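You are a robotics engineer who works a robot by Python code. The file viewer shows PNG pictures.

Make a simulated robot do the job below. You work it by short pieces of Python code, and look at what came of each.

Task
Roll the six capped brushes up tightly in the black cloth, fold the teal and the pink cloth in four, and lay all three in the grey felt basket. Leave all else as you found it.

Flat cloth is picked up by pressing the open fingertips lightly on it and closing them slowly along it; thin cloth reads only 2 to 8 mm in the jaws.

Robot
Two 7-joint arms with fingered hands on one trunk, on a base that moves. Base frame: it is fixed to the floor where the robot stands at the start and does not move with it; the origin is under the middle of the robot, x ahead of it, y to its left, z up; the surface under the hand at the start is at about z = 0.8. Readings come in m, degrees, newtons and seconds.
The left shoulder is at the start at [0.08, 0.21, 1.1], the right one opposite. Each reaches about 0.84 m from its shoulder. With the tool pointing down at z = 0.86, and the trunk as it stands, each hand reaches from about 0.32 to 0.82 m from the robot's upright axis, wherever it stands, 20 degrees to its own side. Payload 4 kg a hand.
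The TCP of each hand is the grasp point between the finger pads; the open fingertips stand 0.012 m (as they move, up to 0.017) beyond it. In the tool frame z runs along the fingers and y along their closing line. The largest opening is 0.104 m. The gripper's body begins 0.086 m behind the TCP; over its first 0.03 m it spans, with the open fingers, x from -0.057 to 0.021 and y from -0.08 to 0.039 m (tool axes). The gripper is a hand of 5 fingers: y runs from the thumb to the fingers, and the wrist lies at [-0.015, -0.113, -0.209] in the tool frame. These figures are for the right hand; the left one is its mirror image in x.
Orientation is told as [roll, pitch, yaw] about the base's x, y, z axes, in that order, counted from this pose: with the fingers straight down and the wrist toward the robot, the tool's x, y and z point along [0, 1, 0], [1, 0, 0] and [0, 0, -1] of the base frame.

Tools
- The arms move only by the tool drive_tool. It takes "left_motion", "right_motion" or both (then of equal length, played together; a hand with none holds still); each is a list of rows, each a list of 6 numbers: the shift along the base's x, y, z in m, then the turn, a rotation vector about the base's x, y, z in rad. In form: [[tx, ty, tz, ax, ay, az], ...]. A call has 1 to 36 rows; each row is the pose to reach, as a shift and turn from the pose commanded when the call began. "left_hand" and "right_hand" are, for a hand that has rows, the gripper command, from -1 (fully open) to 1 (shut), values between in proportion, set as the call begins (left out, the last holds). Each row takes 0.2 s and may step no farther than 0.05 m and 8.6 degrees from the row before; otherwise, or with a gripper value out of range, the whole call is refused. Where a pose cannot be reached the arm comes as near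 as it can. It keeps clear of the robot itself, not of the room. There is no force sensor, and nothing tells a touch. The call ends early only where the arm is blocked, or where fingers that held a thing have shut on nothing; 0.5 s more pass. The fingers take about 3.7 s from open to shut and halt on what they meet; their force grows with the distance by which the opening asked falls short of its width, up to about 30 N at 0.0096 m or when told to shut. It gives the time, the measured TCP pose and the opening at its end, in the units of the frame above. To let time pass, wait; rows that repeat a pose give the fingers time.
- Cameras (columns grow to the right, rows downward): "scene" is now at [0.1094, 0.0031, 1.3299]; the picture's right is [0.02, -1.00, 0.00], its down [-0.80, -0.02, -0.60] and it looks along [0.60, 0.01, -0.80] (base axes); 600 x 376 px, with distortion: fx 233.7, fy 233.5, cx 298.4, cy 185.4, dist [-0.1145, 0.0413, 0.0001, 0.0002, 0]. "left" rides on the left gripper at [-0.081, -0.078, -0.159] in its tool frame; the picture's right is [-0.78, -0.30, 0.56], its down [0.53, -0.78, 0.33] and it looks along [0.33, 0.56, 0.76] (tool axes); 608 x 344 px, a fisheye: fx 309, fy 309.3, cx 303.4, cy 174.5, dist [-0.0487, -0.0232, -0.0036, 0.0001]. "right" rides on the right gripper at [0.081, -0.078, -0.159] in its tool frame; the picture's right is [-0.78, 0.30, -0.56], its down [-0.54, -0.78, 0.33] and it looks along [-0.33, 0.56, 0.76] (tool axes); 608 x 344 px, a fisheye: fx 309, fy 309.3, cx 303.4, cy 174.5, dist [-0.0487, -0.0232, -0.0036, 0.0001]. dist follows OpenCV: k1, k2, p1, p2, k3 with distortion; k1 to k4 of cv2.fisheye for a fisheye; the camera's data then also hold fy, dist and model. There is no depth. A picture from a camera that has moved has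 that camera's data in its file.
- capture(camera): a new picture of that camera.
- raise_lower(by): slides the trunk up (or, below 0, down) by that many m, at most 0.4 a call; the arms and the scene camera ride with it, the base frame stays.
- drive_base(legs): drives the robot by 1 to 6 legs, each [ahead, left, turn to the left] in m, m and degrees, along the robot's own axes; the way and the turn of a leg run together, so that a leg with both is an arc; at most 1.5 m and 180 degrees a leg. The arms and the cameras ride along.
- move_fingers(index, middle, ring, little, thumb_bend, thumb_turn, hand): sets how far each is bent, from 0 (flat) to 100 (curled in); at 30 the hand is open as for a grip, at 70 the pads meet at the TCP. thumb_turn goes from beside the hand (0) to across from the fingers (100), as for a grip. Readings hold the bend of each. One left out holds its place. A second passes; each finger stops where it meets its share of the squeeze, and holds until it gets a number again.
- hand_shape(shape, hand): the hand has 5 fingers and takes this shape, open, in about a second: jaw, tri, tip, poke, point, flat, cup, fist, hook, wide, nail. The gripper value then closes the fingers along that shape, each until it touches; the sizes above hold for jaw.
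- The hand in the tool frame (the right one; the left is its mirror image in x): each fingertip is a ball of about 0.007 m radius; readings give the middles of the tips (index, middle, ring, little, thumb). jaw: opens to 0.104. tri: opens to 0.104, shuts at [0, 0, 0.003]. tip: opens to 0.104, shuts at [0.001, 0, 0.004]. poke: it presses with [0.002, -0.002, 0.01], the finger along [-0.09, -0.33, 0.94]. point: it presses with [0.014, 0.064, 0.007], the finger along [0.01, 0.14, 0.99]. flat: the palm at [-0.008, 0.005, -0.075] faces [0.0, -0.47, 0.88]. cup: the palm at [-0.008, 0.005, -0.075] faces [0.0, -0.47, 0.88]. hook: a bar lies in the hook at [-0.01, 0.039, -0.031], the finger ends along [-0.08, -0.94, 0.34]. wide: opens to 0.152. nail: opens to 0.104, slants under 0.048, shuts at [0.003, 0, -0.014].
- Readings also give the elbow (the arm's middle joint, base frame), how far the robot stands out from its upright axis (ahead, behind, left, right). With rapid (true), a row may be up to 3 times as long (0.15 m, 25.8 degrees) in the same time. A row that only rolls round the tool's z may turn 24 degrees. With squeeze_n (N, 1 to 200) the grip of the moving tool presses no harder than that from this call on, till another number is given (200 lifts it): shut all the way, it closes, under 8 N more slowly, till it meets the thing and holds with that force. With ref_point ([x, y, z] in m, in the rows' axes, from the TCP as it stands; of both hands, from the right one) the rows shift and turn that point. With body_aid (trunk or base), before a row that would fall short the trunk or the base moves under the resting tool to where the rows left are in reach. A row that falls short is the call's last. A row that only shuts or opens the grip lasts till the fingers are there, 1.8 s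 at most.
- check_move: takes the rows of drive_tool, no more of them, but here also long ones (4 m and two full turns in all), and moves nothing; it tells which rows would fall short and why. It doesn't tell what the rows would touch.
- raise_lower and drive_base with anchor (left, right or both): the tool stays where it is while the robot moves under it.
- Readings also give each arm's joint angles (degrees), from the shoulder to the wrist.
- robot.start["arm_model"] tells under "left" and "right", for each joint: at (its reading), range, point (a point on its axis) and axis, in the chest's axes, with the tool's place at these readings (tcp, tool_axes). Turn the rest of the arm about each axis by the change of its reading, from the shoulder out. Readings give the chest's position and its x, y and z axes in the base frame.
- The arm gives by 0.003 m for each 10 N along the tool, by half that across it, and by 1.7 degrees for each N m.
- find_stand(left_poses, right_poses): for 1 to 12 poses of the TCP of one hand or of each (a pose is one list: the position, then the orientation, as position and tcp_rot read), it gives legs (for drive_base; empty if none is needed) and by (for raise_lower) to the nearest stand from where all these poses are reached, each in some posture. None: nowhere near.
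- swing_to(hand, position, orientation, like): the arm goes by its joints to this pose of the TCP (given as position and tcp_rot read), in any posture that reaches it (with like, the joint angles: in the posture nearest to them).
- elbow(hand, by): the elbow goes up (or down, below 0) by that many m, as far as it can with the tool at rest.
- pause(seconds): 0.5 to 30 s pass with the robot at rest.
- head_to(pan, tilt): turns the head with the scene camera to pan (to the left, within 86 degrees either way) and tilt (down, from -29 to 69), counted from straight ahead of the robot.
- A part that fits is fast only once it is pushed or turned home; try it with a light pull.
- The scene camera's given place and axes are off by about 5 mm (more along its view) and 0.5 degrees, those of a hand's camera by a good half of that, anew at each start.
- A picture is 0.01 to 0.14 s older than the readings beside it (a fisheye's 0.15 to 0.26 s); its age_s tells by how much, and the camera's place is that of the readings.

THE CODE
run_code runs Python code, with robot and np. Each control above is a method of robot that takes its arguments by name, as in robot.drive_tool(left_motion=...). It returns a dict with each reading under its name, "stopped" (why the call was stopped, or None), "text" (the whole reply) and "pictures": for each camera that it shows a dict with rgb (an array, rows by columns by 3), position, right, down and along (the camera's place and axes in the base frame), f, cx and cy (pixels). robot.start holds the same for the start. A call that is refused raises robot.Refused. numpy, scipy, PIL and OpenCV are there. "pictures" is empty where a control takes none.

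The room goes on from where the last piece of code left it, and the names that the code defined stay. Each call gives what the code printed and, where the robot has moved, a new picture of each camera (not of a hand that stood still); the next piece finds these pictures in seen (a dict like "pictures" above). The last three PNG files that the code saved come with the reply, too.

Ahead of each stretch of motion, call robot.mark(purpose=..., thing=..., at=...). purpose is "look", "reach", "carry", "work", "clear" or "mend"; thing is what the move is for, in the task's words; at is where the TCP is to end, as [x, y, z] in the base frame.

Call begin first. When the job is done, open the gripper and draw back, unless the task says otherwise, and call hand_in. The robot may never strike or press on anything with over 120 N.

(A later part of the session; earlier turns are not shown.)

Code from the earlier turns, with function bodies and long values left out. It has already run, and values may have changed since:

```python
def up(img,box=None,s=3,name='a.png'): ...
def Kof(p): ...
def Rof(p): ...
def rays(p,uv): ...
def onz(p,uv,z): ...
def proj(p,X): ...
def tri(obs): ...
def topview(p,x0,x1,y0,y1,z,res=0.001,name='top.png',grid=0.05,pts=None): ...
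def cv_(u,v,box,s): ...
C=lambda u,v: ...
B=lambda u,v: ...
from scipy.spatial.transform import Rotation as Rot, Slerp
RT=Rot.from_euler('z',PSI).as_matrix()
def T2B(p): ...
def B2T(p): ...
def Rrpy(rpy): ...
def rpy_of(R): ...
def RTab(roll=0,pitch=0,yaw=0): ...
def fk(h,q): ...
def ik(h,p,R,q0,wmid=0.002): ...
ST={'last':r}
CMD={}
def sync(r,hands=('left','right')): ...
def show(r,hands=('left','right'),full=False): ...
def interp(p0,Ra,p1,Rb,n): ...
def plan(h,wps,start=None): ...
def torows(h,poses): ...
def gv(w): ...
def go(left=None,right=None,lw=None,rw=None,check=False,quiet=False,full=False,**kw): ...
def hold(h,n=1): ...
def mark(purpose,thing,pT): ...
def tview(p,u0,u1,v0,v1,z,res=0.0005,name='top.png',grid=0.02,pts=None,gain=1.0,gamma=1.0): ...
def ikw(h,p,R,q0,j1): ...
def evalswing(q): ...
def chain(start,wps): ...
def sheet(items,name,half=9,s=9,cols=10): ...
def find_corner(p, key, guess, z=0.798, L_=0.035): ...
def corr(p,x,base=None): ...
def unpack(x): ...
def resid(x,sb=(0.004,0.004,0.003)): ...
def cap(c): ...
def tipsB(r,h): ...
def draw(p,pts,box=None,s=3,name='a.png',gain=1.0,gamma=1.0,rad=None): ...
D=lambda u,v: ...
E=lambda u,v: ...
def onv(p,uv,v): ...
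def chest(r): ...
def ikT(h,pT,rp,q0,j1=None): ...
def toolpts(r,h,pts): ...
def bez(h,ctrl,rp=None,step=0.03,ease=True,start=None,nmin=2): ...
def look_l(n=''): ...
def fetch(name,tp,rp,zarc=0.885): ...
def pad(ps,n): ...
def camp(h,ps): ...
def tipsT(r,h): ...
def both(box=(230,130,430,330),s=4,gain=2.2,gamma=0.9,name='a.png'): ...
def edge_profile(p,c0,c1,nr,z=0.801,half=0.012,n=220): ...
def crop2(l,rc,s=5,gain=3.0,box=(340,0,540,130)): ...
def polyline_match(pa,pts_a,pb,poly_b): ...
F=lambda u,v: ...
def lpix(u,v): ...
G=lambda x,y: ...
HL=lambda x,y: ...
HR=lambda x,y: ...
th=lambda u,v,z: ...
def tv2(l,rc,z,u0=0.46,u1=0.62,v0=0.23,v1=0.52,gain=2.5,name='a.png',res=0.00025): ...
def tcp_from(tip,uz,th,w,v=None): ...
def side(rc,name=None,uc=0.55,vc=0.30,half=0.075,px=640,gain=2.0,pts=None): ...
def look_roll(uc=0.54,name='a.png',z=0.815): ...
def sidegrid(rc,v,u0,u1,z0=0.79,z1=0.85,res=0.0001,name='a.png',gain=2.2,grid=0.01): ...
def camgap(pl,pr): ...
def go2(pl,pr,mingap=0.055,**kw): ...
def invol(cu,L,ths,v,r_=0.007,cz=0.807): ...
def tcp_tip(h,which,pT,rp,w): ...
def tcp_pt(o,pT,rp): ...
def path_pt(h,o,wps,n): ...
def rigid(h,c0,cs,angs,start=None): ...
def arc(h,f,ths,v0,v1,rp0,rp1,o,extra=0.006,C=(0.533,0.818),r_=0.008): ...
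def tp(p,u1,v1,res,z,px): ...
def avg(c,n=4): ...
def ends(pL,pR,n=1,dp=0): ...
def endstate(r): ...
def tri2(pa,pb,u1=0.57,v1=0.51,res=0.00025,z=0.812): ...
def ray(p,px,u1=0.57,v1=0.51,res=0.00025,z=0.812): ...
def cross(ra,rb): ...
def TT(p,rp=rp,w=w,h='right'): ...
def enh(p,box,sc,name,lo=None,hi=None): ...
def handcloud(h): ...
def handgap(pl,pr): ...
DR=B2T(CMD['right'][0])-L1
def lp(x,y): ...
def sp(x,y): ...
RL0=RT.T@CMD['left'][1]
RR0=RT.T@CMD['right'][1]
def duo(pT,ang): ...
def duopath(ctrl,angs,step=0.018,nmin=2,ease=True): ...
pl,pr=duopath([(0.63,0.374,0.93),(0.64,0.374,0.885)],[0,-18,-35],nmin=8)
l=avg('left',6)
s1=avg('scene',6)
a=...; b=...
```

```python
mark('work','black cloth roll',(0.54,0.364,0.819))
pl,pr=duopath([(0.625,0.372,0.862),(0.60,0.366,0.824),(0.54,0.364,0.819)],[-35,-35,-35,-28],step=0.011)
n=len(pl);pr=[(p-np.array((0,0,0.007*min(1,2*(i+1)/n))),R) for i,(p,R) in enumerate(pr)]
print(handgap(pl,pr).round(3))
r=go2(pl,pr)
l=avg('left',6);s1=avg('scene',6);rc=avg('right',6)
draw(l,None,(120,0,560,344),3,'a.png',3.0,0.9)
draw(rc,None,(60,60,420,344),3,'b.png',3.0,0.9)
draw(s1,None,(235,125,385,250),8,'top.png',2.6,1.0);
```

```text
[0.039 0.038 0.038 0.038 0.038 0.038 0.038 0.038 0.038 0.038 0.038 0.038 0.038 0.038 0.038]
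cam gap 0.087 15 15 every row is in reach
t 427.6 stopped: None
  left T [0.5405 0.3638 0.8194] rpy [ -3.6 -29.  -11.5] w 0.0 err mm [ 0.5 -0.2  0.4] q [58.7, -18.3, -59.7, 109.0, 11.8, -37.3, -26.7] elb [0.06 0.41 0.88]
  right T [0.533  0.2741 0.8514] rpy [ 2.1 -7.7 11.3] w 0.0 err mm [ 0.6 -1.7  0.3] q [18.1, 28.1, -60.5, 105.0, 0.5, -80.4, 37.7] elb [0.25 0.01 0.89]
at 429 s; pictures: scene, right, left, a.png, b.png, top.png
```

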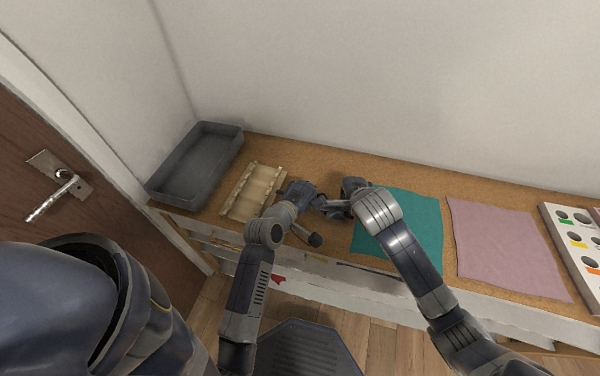

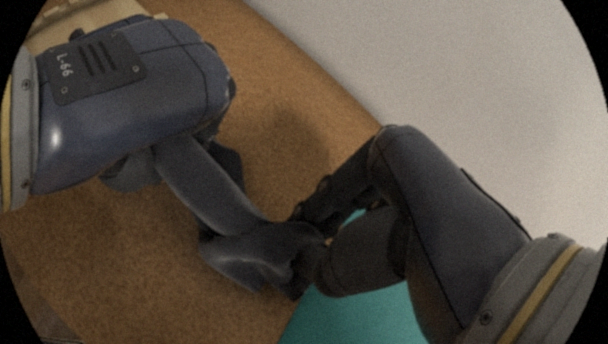

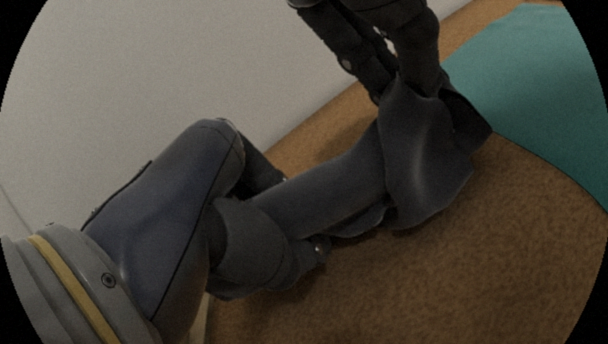

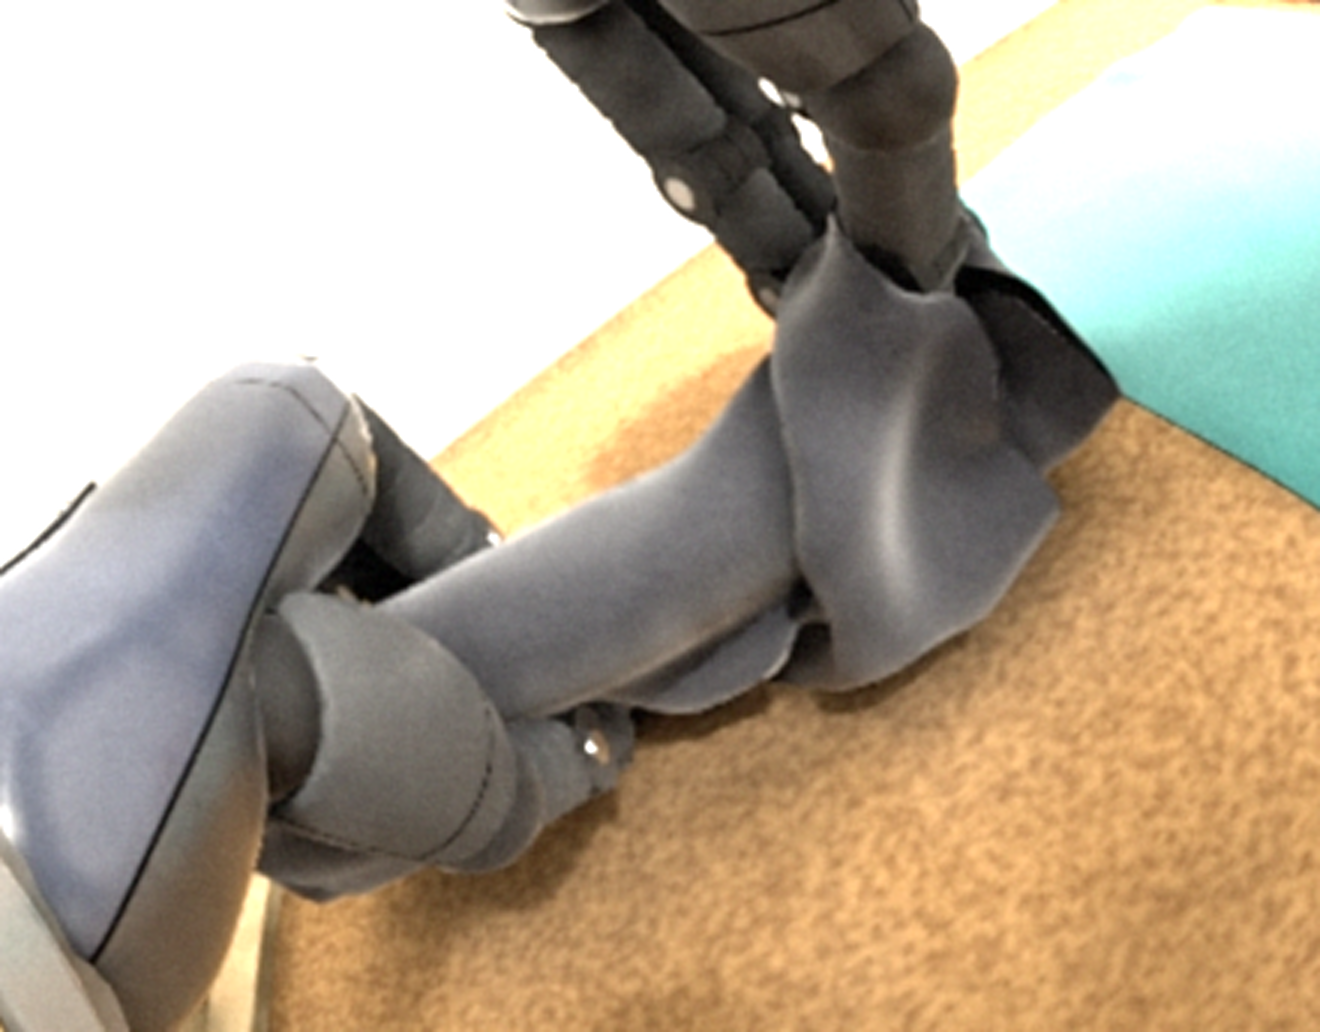

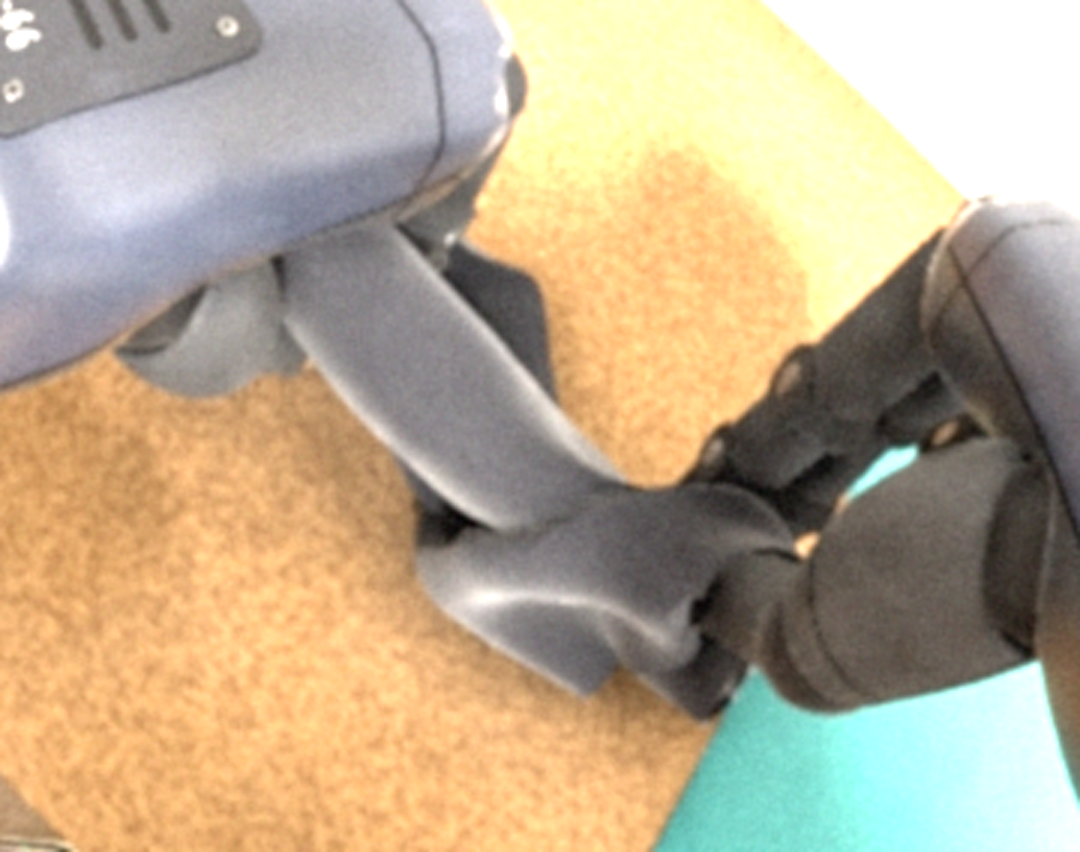

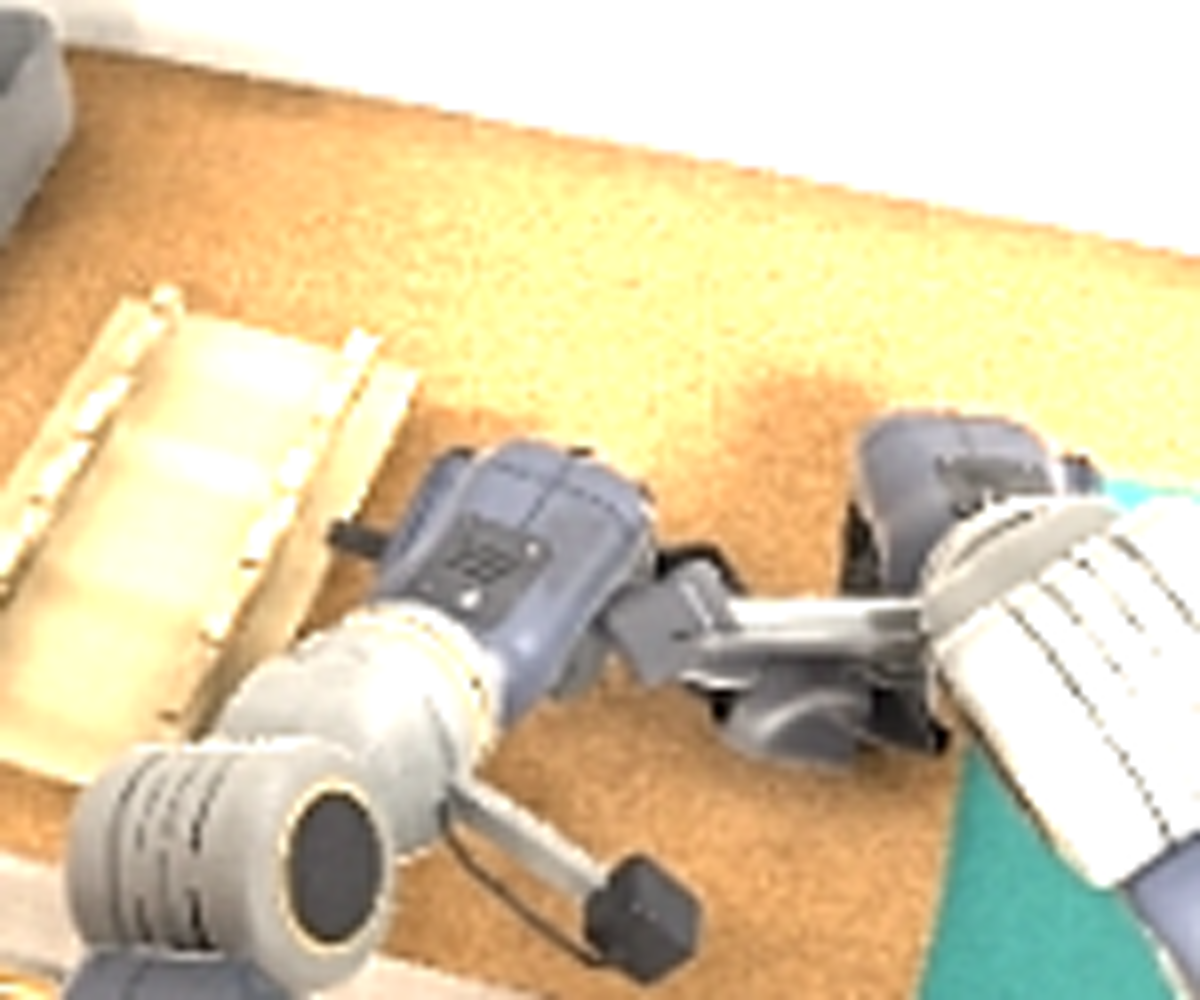

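```python
mark('work','black cloth roll',(0.524,0.364,0.8135))
pl=bez('left',[(0.528,0.364,0.819),(0.524,0.364,0.8137)],(-6,1.5,-10),step=0.004,nmin=7)
pr=bez('right',[(0.527,0.275,0.851),(0.529,0.276,0.849)],(8,22,12),step=0.004,nmin=len(pl))
print(len(pl),len(pr),handgap(pl,pr).round(3))
r=go2(pl,pr,full=True)
r=go(left=hold('left',8),lw=0.046,full=True);print(tipsT(r,'left'))
l=avg('left',6);s1=avg('scene',6);rc=avg('right',6)
draw(l,None,(120,0,560,344),3,'a.png',3.0,0.9)
draw(rc,None,(60,60,420,344),3,'b.png',3.0,0.9)
draw(s1,None,(235,125,385,250),8,'top.png',2.6,1.0);
```

```text
7 7 [0.038 0.037 0.036 0.036 0.035 0.034 0.033]
cam gap 0.086 7 7 every row is in reach
t 431.1 stopped: None
  left T [0.5241 0.3638 0.8137] rpy [-6.   1.8 -9.8] w 0.0 err mm [ 0.1 -0.2  0. ] q [106.5, -47.1, -91.1, 104.6, -22.9, -75.2, -35.7] elb [0.17 0.27 0.96]
    tips [[-0.0021, 0.006, 0.0046], [0.0104, 0.0002, 0.003], [0.028, 0.0007, 0.0001], [0.0414, 0.0007, -0.0125], [-0.0011, -0.0097, 0.0022]] [67.0, 72.0, 72.0, 72.0, 67.0, 100.0]
  right T [0.5294 0.2736 0.8494] rpy [ 7.5 21.9 11.9] w 0.0 err mm [ 0.4 -2.4  0.4] q [7.1, 45.8, -45.8, 84.2, 31.1, -99.0, 36.2] elb [0.33 0.03 0.94]
    tips [[0.0049, 0.0027, 0.003], [-0.0094, -0.0004, 0.0039], [-0.0284, -0.0003, -0.0004], [-0.0429, 0.0403, -0.0119], [0.0006, -0.0103, 0.0021]] [70.0, 72.0, 72.0, 45.0, 67.0, 100.0]
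t 433.9 stopped: None
  left T [0.5241 0.3636 0.8136] rpy [ -6.1   1.7 -10. ] w 0.0461 err mm [ 0.1 -0.4 -0.1] q [106.5, -47.0, -91.2, 104.6, -22.6, -75.3, -35.7] elb [0.17 0.27 0.96]
    tips [[-0.006, 0.0298, 0.0042], [0.011, 0.029, 0.0038], [0.0265, 0.031, 0.0007], [0.0426, 0.0326, -0.0122], [0.0001, -0.0319, 0.0027]] [52.0, 54.0, 52.0, 52.0, 51.0, 100.0]
[[0.5522 0.3521 0.8092]
 [0.5543 0.3689 0.8078]
 [0.5591 0.3841 0.8092]
 [0.564  0.4009 0.8202]
 [0.4926 0.3689 0.8119]]
at 434 s; pictures: scene, right, left, a.png, b.png, top.png
```

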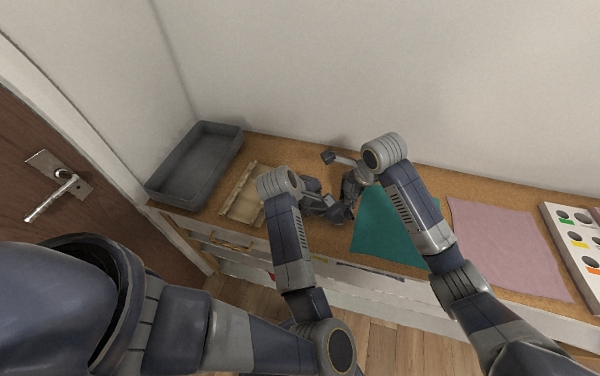

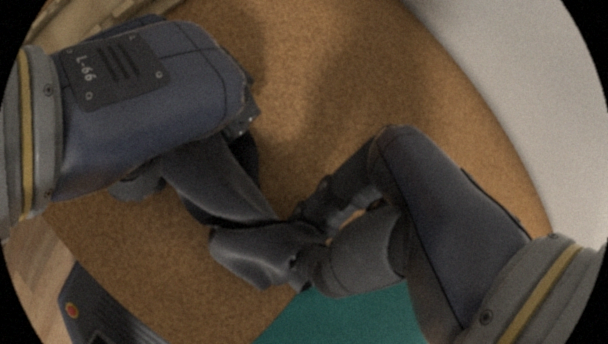

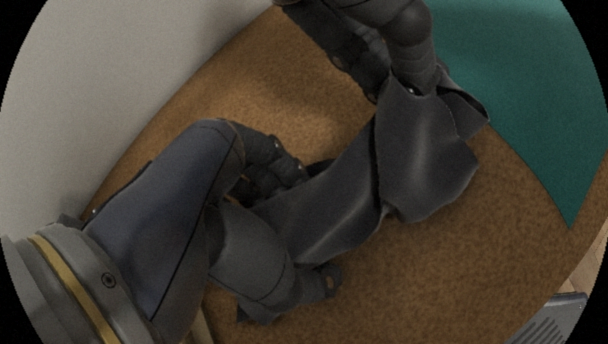

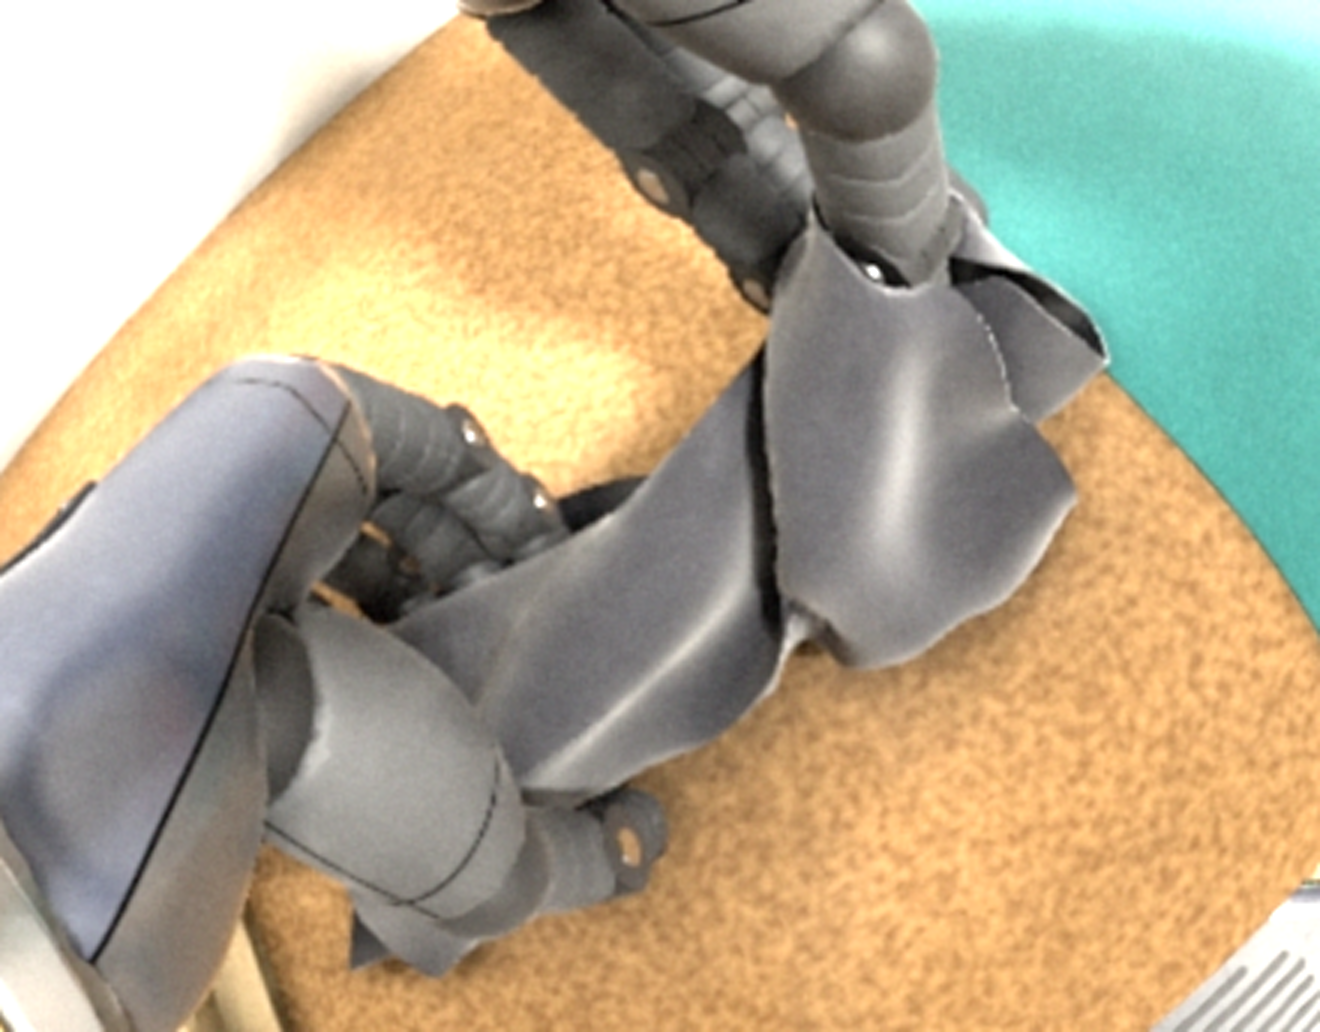

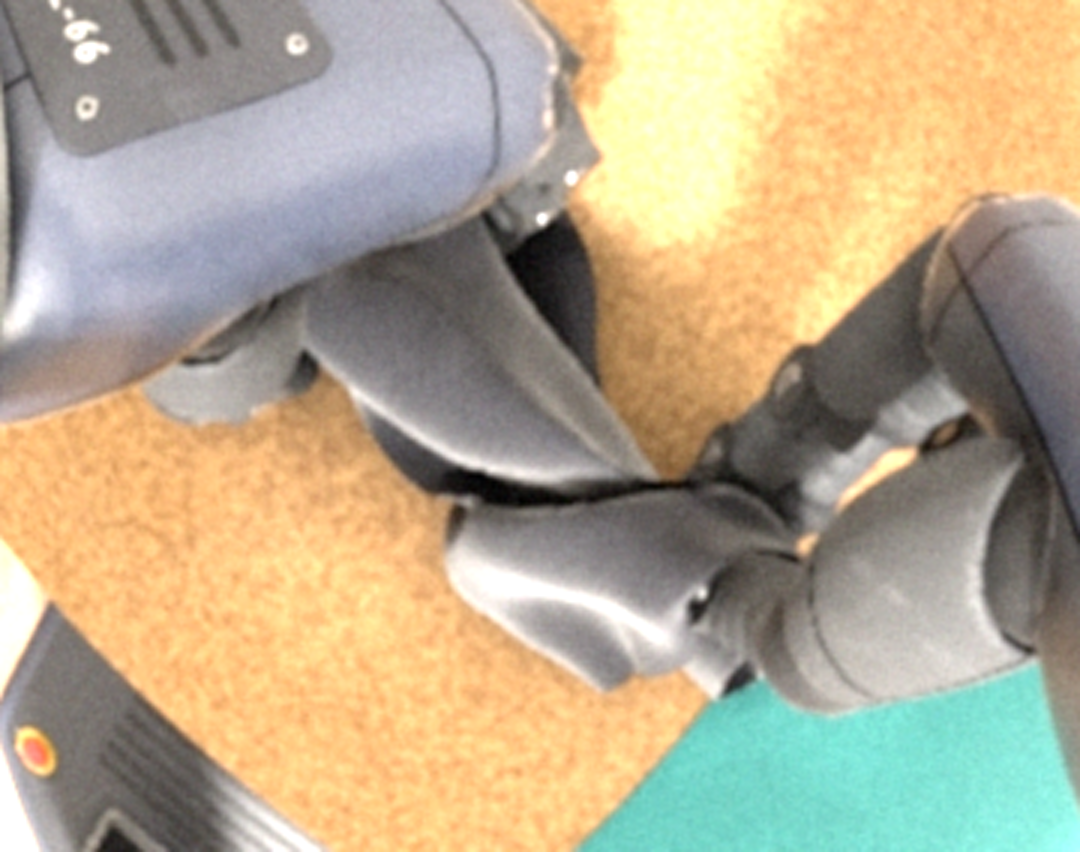

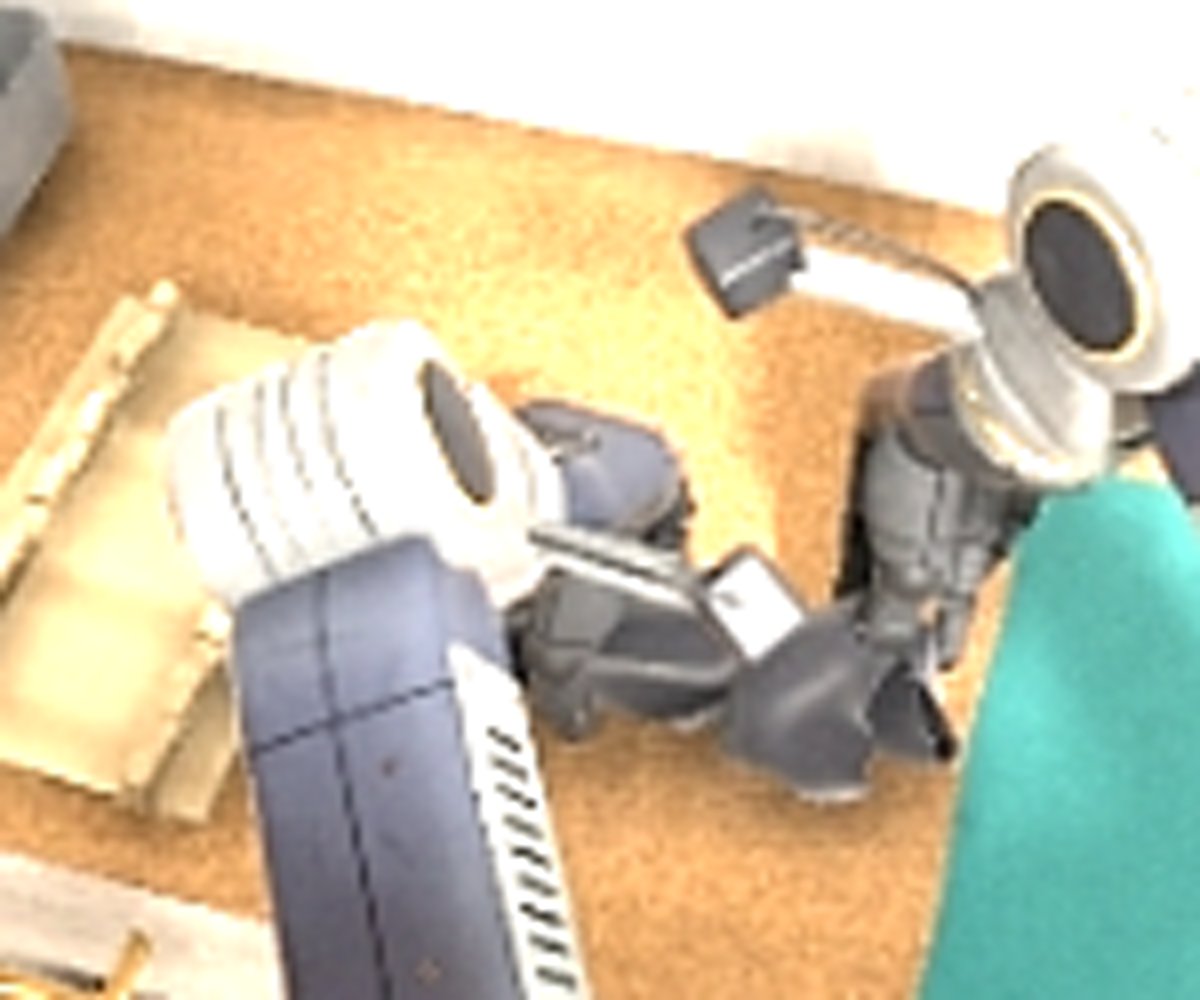

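```python
mark('clear','black cloth roll',(0.56,0.42,0.885))
P=bez('left',[(0.524,0.366,0.86),(0.535,0.39,0.885),(0.56,0.42,0.885)],(-10,0,-10),step=0.018)
print(handgap(P,[CMD['right']]).round(3))
r=go(left=P,lw=0.052)
l=avg('left',6);s1=avg('scene',6);rc=avg('right',6)
print(B2T(l['position']),B2T(rc['position']))
tview(rc,0.43,0.63,0.21,0.51,0.815,0.00025,'top.png',0.02,gain=3.0)
tview(l,0.43,0.63,0.21,0.51,0.815,0.00025,'a.png',0.02,gain=3.0);
```

```text
[0.032 0.028 0.023 0.016 0.015 0.014 0.016 0.019]
t 435.2 stopped: None
  left T [0.5237 0.3634 0.8146] rpy [-6.2  1.7 -9.9] w 0.0518 err mm [-36.3 -56.6 -70.4] q [106.3, -48.1, -90.2, 104.7, -23.2, -74.9, -36.8] elb [0.17 0.27 0.96]
[0.4423 0.314  0.9807] [0.5068 0.3334 1.0311]
at 435 s; pictures: scene, left, top.png, a.png
```

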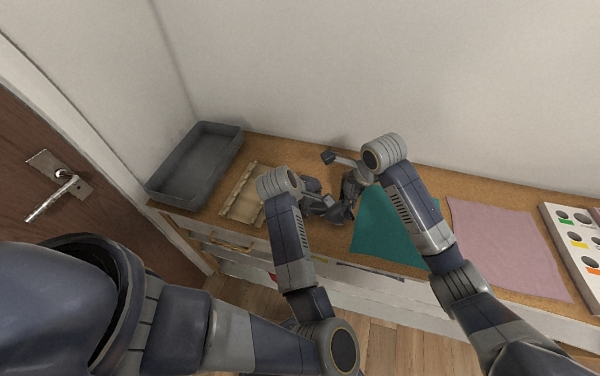

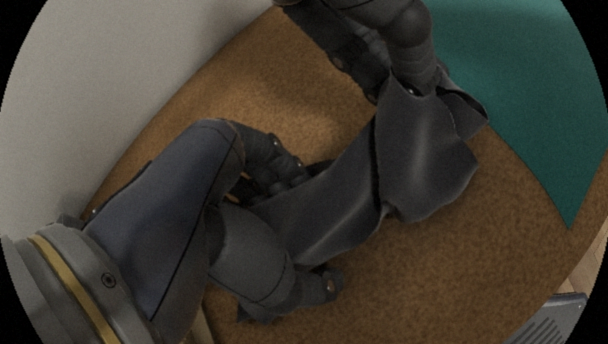

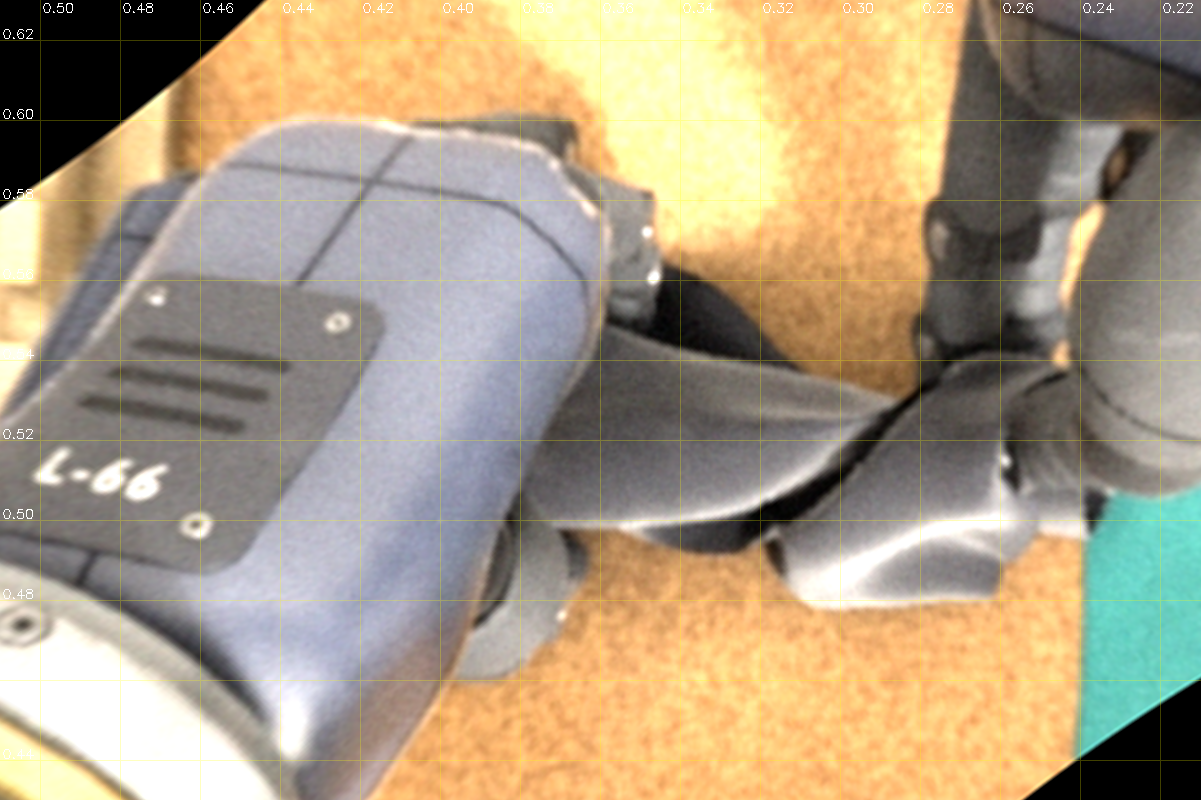

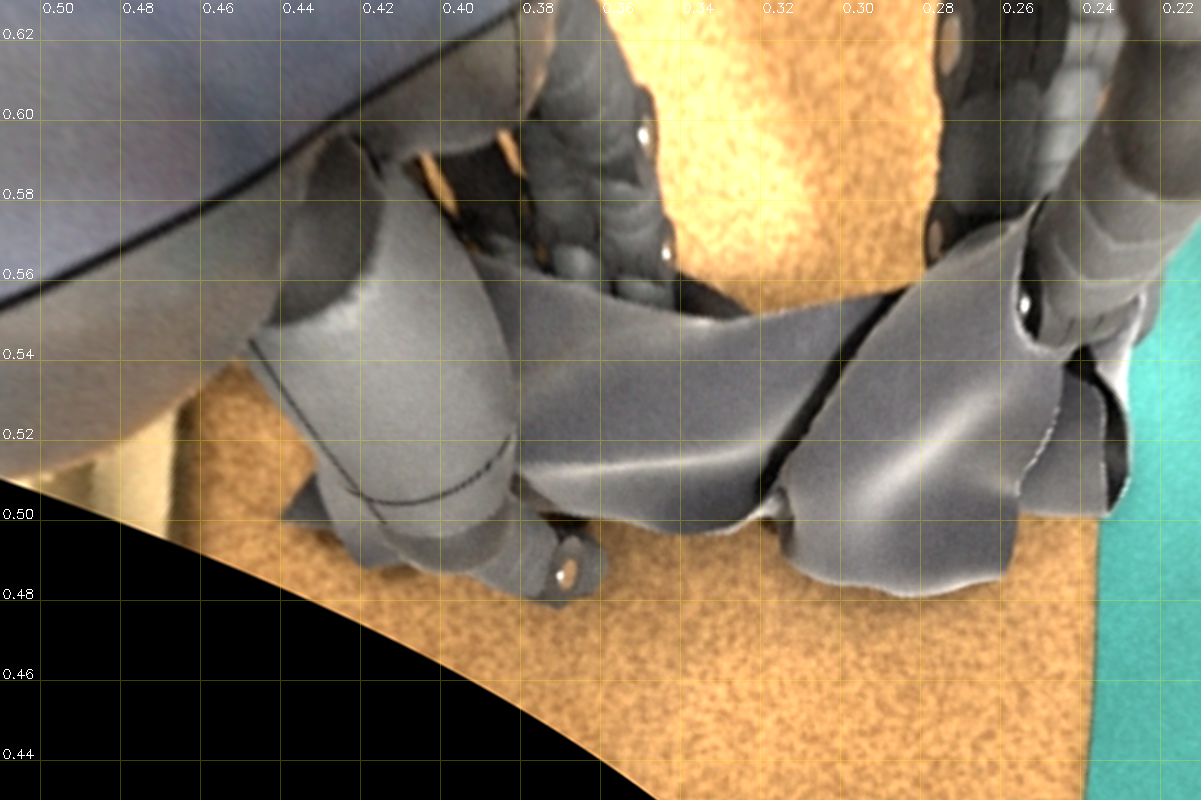

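```python
print(r['text'][:1500]);sync(r,('left',))
print([j['range'] for j in robot.start['arm_model']['left']['joints']] if 'joints' in robot.start['arm_model']['left'] else robot.start['arm_model']['left'])
```

```text
time_s: 435.2
left_position: [0.5646, 0.2959, 0.8146]
left_tcp_rot: [-6.2, 1.7, -17.0]
left_grip_width: 0.0518
left_shape: jaw
left_bend: [50.0, 50.0, 50.0, 50.0, 50.0, 100.0]
left_fingertips: [[-0.006, 0.0337, 0.004], [0.011, 0.0347, 0.0042], [0.0275, 0.0331, 0.0009], [0.0431, 0.0364, -0.0127], [-0.0004, -0.0341, 0.003]]
left_joint angles: [106.3, -48.1, -90.2, 104.7, -23.2, -74.9, -36.8]
left_elbow: [0.201, 0.246, 0.961]
left hand out of reach, approached as far as the arm can: row 1 (row 1: joint 1 at its end (1 is at the shoulder); short by 0.007 m and 0.0 degrees)
right_position: [0.5597, 0.2069, 0.8494]
right_tcp_rot: [7.5, 21.8, 4.8]
right_grip_width: 0.0
right_shape: jaw
right_bend: [70.0, 72.0, 72.0, 45.0, 67.0, 100.0]
right_fingertips: [[0.0049, 0.0027, 0.003], [-0.0094, -0.0004, 0.0039], [-0.0284, -0.0003, -0.0004], [-0.0429, 0.0403, -0.0119], [0.0006, -0.0103, 0.0021]]
right_joint angles: [7.1, 45.7, -45.9, 84.1, 31.0, -98.7, 36.2]
right_elbow: [0.331, -0.01, 0.942]
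left joints allow a turn about the tool's z of: [0.0, -70.0]
trunk travel left (down, up): [-0.536, 0.304]
robot x, y, heading: [0.0836, 0.2717, -6.7]
stands out: [0.56, 0.27, 0.3, 0.32]
chest position: [0.0827, 0.2694, 1.1611]
chest axes: [[0.9933, -0.1153, -0.0025], [0.1153, 0.9933, 0.0004], [0.0024, -0.0007, 1.0]]
head pan, tilt: [15.0, 52.1]
{'at': [-88.02, -66.57, 140.78, 132.34, 84.35, -110.23, 23.81], 'range': [[-107.0, 107.0], [-66.0, 124.0], [-147.0, 147.0], [2.0, 147.0], [-164.0, 164.0], [-115.0, 115.0], [-172.0, 172.0]], 'point': [[0.0774, 0.2086, 0.0705], [0.0775, 0.2087, 0.0005], [0.0748, 0.2913, -0.0352], [0.0559, 0.4774, -0.1327], [0.094, 0.4234, -0.0603], [0.1916, 0.3469, 0.1017], [0.2339, 0.3472, 0.0459]], 'axis': [[-0.0022, -0.0012, 1.0], [-0.9994, -0.0345, -0.0023], [0.0307, -0.9175, 0.3966], [0.7843, -0.2239, -0.5786], [-0.4787, 0.3749, -0.7939], [-0.3156, -0.9173, -0.2429], [-0.6033, -0.0036, 0.7975]], 'slides': [False, False, False, False, False, False, False], 'tcp': [0.3056, 0.3325, -0.1073], 'tool_axes': [[-0.007, 1.0, -0.0008], [1.0, 0.007, 0.0018], [0.0018, -0.0008, -1.0]]}
at 435 s; pictures: none, as the robot has not moved
```

```python
mark('mend','left arm posture',(0.524,0.364,0.8146))
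r=robot.elbow(hand='left',by=-0.11);sync(r,('left',));show(r,('left',));print([x for x in r['text'].split('\n') if 'elbow' in x])
```

```text
t 435.6 stopped: None
  left T [0.5235 0.3641 0.815 ] rpy [ -6.2   1.8 -10. ] w 0.0518 err mm [0. 0. 0.] q [106.4, -48.1, -90.2, 104.8, -23.1, -75.1, -36.9] elb [0.17 0.27 0.96]
['left_elbow: [0.202, 0.246, 0.961]', 'right_elbow: [0.331, -0.01, 0.942]']
at 436 s; pictures: scene
```

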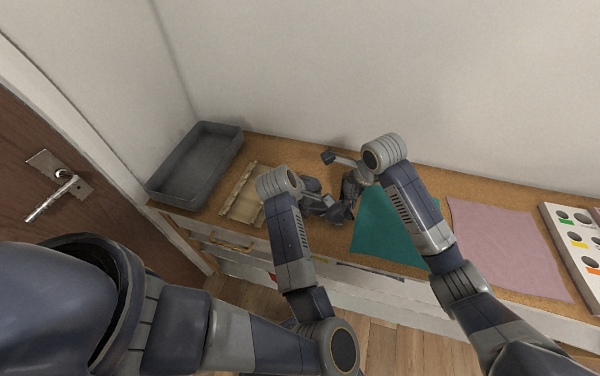

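```python
print(r['text'])
q0=r['left_joint angles']
for j1 in(104,95,85,75,65,55,45):
    q,e,ea,pts=ikT('left',(0.5235,0.3641,0.815),(-6.2,1.8,-10),q0,j1);q0=q
    print(j1,q.round(0),round(e,4),pts[3].round(3))
for d in[(0,0,0.004),(0,0.005,0.005),(0,0.01,0.01),(0.005,0,0.005),(-0.005,0,0.005)]:
    P=plan('left',[(B2T(CMD['left'][0])+np.array(d)*4,None,0.01)])
    print(d);go(left=P,check=True)
```

```text
time_s: 435.6
left_position: [0.5645, 0.2966, 0.815]
left_tcp_rot: [-6.2, 1.8, -17.1]
left_grip_width: 0.0518
left_shape: jaw
left_bend: [50.0, 50.0, 50.0, 50.0, 50.0, 100.0]
left_fingertips: [[-0.006, 0.0337, 0.004], [0.011, 0.0347, 0.0042], [0.0275, 0.0331, 0.0009], [0.0431, 0.0364, -0.0127], [-0.0004, -0.0341, 0.003]]
left_joint angles: [106.4, -48.1, -90.2, 104.8, -23.1, -75.1, -36.9]
left_elbow: [0.202, 0.246, 0.961]
left hand out of reach, approached as far as the arm can: row 1
right_position: [0.5597, 0.2069, 0.8492]
right_tcp_rot: [7.5, 21.8, 4.8]
right_grip_width: 0.0
right_shape: jaw
right_bend: [70.0, 72.0, 72.0, 45.0, 67.0, 100.0]
right_fingertips: [[0.0049, 0.0027, 0.003], [-0.0094, -0.0004, 0.0039], [-0.0284, -0.0003, -0.0004], [-0.0429, 0.0403, -0.0119], [0.0006, -0.0103, 0.0021]]
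right_joint angles: [7.1, 45.7, -45.9, 84.1, 31.0, -98.7, 36.2]
right_elbow: [0.331, -0.01, 0.942]
trunk travel left (down, up): [-0.536, 0.304]
robot x, y, heading: [0.0836, 0.2717, -6.7]
stands out: [0.56, 0.27, 0.3, 0.32]
chest position: [0.0827, 0.2695, 1.1611]
chest axes: [[0.9933, -0.1153, -0.0025], [0.1153, 0.9933, 0.0004], [0.0025, -0.0007, 1.0]]
head pan, tilt: [15.0, 52.1]
104 [104. -46. -90. 106. -22. -74. -35.] 0.0048 [0.159 0.273 0.952]
95 [104. -46. -90. 106. -22. -74. -35.] 0.0048 [0.159 0.273 0.952]
85 [104. -46. -90. 106. -22. -74. -35.] 0.0048 [0.159 0.273 0.952]
75 [104. -46. -90. 106. -22. -74. -35.] 0.0048 [0.159 0.273 0.952]
65 [104. -46. -90. 106. -22. -74. -35.] 0.0048 [0.159 0.273 0.952]
55 [104. -46. -90. 106. -22. -74. -35.] 0.0048 [0.159 0.273 0.952]
45 [104. -46. -90. 106. -22. -74. -35.] 0.0048 [0.159 0.273 0.952]
(0, 0, 0.004)
2 rows left hand would fall short: row 1, 2 (row 1: joint 1 at its end (1 is at the shoulder); short by 0.007 m and 0.0 degrees; another posture of the arm reaches the last pose; with body_aid the robot looks for a place from which the rows are in reach)
left fingertips at the last pose, as now bent (base frame): [[0.594, 0.281, 0.827], [0.6, 0.296, 0.825], [0.604, 0.313, 0.826], [0.612, 0.328, 0.837], [0.532, 0.306, 0.829]]
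(0, 0.005, 0.005)
3 rows left hand would fall short: row 1, 2, 3 (row 1: joint 1 at its end (1 is at the shoulder); short by 0.01 m and 0.0 degrees; another posture of the arm reaches the last pose; with body_aid the robot looks for a place from which the rows are in reach)
left fingertips at the last pose, as now bent (base frame): [[0.597, 0.3, 0.831], [0.602, 0.316, 0.829], [0.607, 0.333, 0.83], [0.615, 0.348, 0.841], [0.534, 0.326, 0.833]]
(0, 0.01, 0.01)
6 rows left hand would fall short: row 1, 2, 3, 4, 5, 6 (row 1: joint 1 at its end (1 is at the shoulder); short by 0.01 m and 0.0 degrees; another posture of the arm reaches the last pose; with body_aid the robot looks for a place from which the rows are in reach)
left fingertips at the last pose, as now bent (base frame): [[0.599, 0.32, 0.851], [0.605, 0.336, 0.849], [0.609, 0.353, 0.85], [0.617, 0.367, 0.861], [0.537, 0.346, 0.853]]
(0.005, 0, 0.005)
3 rows left hand would fall short: row 1, 2, 3 (row 1: joint 1 at its end (1 is at the shoulder); short by 0.01 m and 0.0 degrees; another posture of the arm reaches the last pose; with body_aid the robot looks for a place from which the rows are in reach)
left fingertips at the last pose, as now bent (base frame): [[0.614, 0.278, 0.831], [0.62, 0.294, 0.829], [0.624, 0.311, 0.83], [0.632, 0.325, 0.841], [0.552, 0.304, 0.833]]
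(-0.005, 0, 0.005)
3 rows every row is in reach
left fingertips at the last pose, as now bent (base frame): [[0.574, 0.283, 0.831], [0.58, 0.299, 0.829], [0.584, 0.316, 0.83], [0.592, 0.33, 0.841], [0.512, 0.309, 0.833]]
at 436 s; pictures: scene
```

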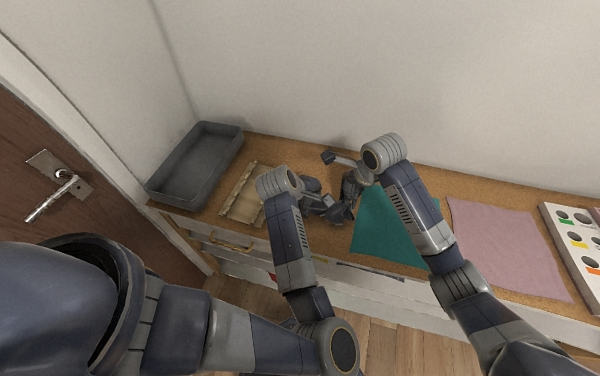

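```python
P=plan('left',[((0.521,0.365,0.845),(-6,-12,-10),0.008),((0.52,0.385,0.885),(-6,-30,-14),0.014)])
print(handgap(P,[CMD['right']]).round(3))
c=go(left=P,check=True)
for pT,rp_ in[((0.52,0.385,0.885),(-6,-30,-14)),((0.57,0.40,0.885),(-6,-30,-14))]:
  q0=[70,-30,-70,108,0,-45,-30];print(pT)
  for j1 in(100,90,80,70,60,50,40,30):
    for q0 in([80,-35,-75,108,0,-45,-30],[55,20,-70,115,0,-50,10]):
        q,e,ea,pts=ikT('left',pT,rp_,q0,j1)
        print(j1,q.round(0),round(e,4),pts[3].round(2),end=' | ')
    print()
```

```text
[0.037 0.039 0.039 0.042 0.047 0.048 0.047 0.046]
8 rows every row is in reach
left fingertips at the last pose, as now bent (base frame): [[0.589, 0.301, 0.899], [0.597, 0.316, 0.898], [0.602, 0.332, 0.898], [0.605, 0.349, 0.91], [0.537, 0.327, 0.865]]
(0.52, 0.385, 0.885)
100 [100. -58. -63. 121.  17. -70. -79.] 0.0 [0.15 0.23 1.01] | 100 [100. -58. -63. 121.  17. -70. -79.] 0.0 [0.15 0.23 1.01] | 
90 [ 90. -41. -67. 121.  20. -64. -60.] 0.0 [0.11 0.28 0.94] | 90 [ 90. -41. -67. 121.  20. -64. -60.] 0.0 [0.11 0.28 0.94] | 
80 [ 80. -28. -68. 121.  21. -59. -44.] 0.0 [0.08 0.35 0.9 ] | 80 [ 80. -28. -68. 121.  21. -59. -44.] 0.0 [0.08 0.35 0.9 ] | 
70 [ 70. -19. -64. 121.  21. -55. -34.] 0.0 [0.07 0.39 0.88] | 70 [ 70. -19. -64. 121.  21. -55. -34.] 0.0 [0.07 0.39 0.88] | 
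60 [ 60. -14. -57. 121.  20. -53. -27.] 0.0 [0.07 0.42 0.87] | 60 [ 60. -14. -57. 121.  20. -53. -27.] 0.0 [0.07 0.42 0.87] | 
50 [ 50. -11. -50. 121.  20. -52. -23.] 0.0 [0.07 0.44 0.87] | 50 [ 50. -11. -50. 121.  20. -52. -23.] 0.0 [0.07 0.44 0.87] | 
40 [ 40.  -9. -41. 121.  19. -51. -20.] 0.0 [0.07 0.46 0.87] | 40 [ 40.  -9. -41. 121.  19. -51. -20.] 0.0 [0.07 0.46 0.87] | 
30 [ 30.  -8. -32. 121.  19. -51. -17.] 0.0 [0.07 0.47 0.87] | 30 [ 30.  -8. -32. 121.  19. -51. -17.] 0.0 [0.07 0.47 0.87] | 
(0.57, 0.4, 0.885)
100 [ 74.  23. -90. 112.  18. -43.  13.] 0.0006 [0.14 0.61 0.88] | 100 [ 74.  23. -90. 112.  18. -43.  13.] 0.0006 [0.14 0.61 0.88] | 
90 [ 74.  24. -90. 112.  18. -43.  13.] 0.0004 [0.14 0.61 0.89] | 90 [ 74.  24. -90. 112.  18. -43.  13.] 0.0004 [0.14 0.61 0.89] | 
80 [ 74.  24. -90. 112.  18. -43.  14.] 0.0001 [0.14 0.61 0.89] | 80 [ 74.  24. -90. 112.  18. -43.  14.] 0.0001 [0.14 0.61 0.89] | 
70 [ 70.  13. -79. 112.  21. -47.  -1.] 0.0 [0.13 0.55 0.87] | 70 [ 70.  13. -79. 112.  21. -47.  -1.] 0.0 [0.13 0.55 0.87] | 
60 [ 60.   7. -65. 112.  21. -49.  -8.] 0.0 [0.12 0.52 0.86] | 60 [ 60.   7. -65. 112.  21. -49.  -8.] 0.0 [0.12 0.52 0.86] | 
50 [ 50.   5. -54. 112.  22. -50. -11.] 0.0 [0.12 0.51 0.86] | 50 [ 50.   5. -54. 112.  22. -50. -11.] 0.0 [0.12 0.51 0.86] | 
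40 [ 40.   4. -43. 112.  22. -50. -12.] 0.0 [0.12 0.5  0.86] | 40 [ 40.   4. -43. 112.  22. -50. -12.] 0.0 [0.12 0.5  0.86] | 
30 [ 30.   4. -32. 112.  22. -51. -13.] 0.0 [0.12 0.5  0.86] | 30 [ 30.   4. -32. 112.  22. -51. -13.] 0.0 [0.12 0.5  0.86] |
at 436 s; pictures: scene
```

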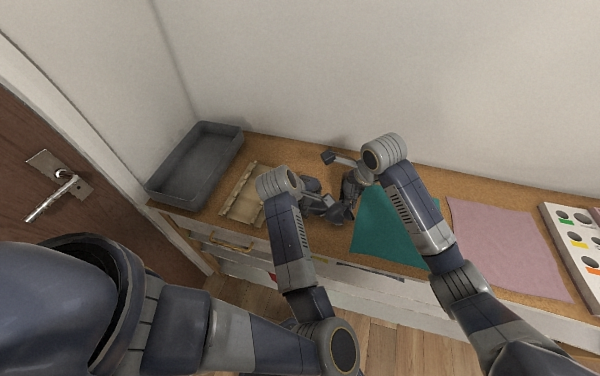

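```python
mark('clear','black cloth roll',(0.52,0.385,0.885))
r=go(left=P)
mark('mend','left arm posture',(0.52,0.385,0.885))
r=robot.elbow(hand='left',by=-0.15);sync(r,('left',));show(r,('left',))
l=avg('left',6);s1=avg('scene',6);rc=avg('right',6)
print(B2T(l['position']),B2T(rc['position']))
tview(rc,0.43,0.63,0.21,0.51,0.815,0.00025,'top.png',0.02,gain=3.0)
draw(l,None,(120,60,560,344),3,'a.png',3.0,0.9);
```

```text
t 437.7 stopped: None
  left T [0.5203 0.3856 0.8856] rpy [ -5.9 -30.2 -14.1] w 0.0518 err mm [0.3 0.6 0.6] q [84.4, -34.6, -67.2, 121.5, 21.2, -61.0, -52.6] elb [0.09 0.31 0.92]
t 438.9 stopped: None
  left T [0.5204 0.3856 0.8847] rpy [ -5.9 -30.1 -13.9] w 0.0518 err mm [0. 0. 0.] q [58.0, -14.0, -56.0, 121.5, 19.5, -52.8, -26.5] elb [0.07 0.43 0.87]
[0.3617 0.3596 0.9879] [0.5069 0.334  1.0307]
at 439 s; pictures: scene, left, top.png, a.png
```

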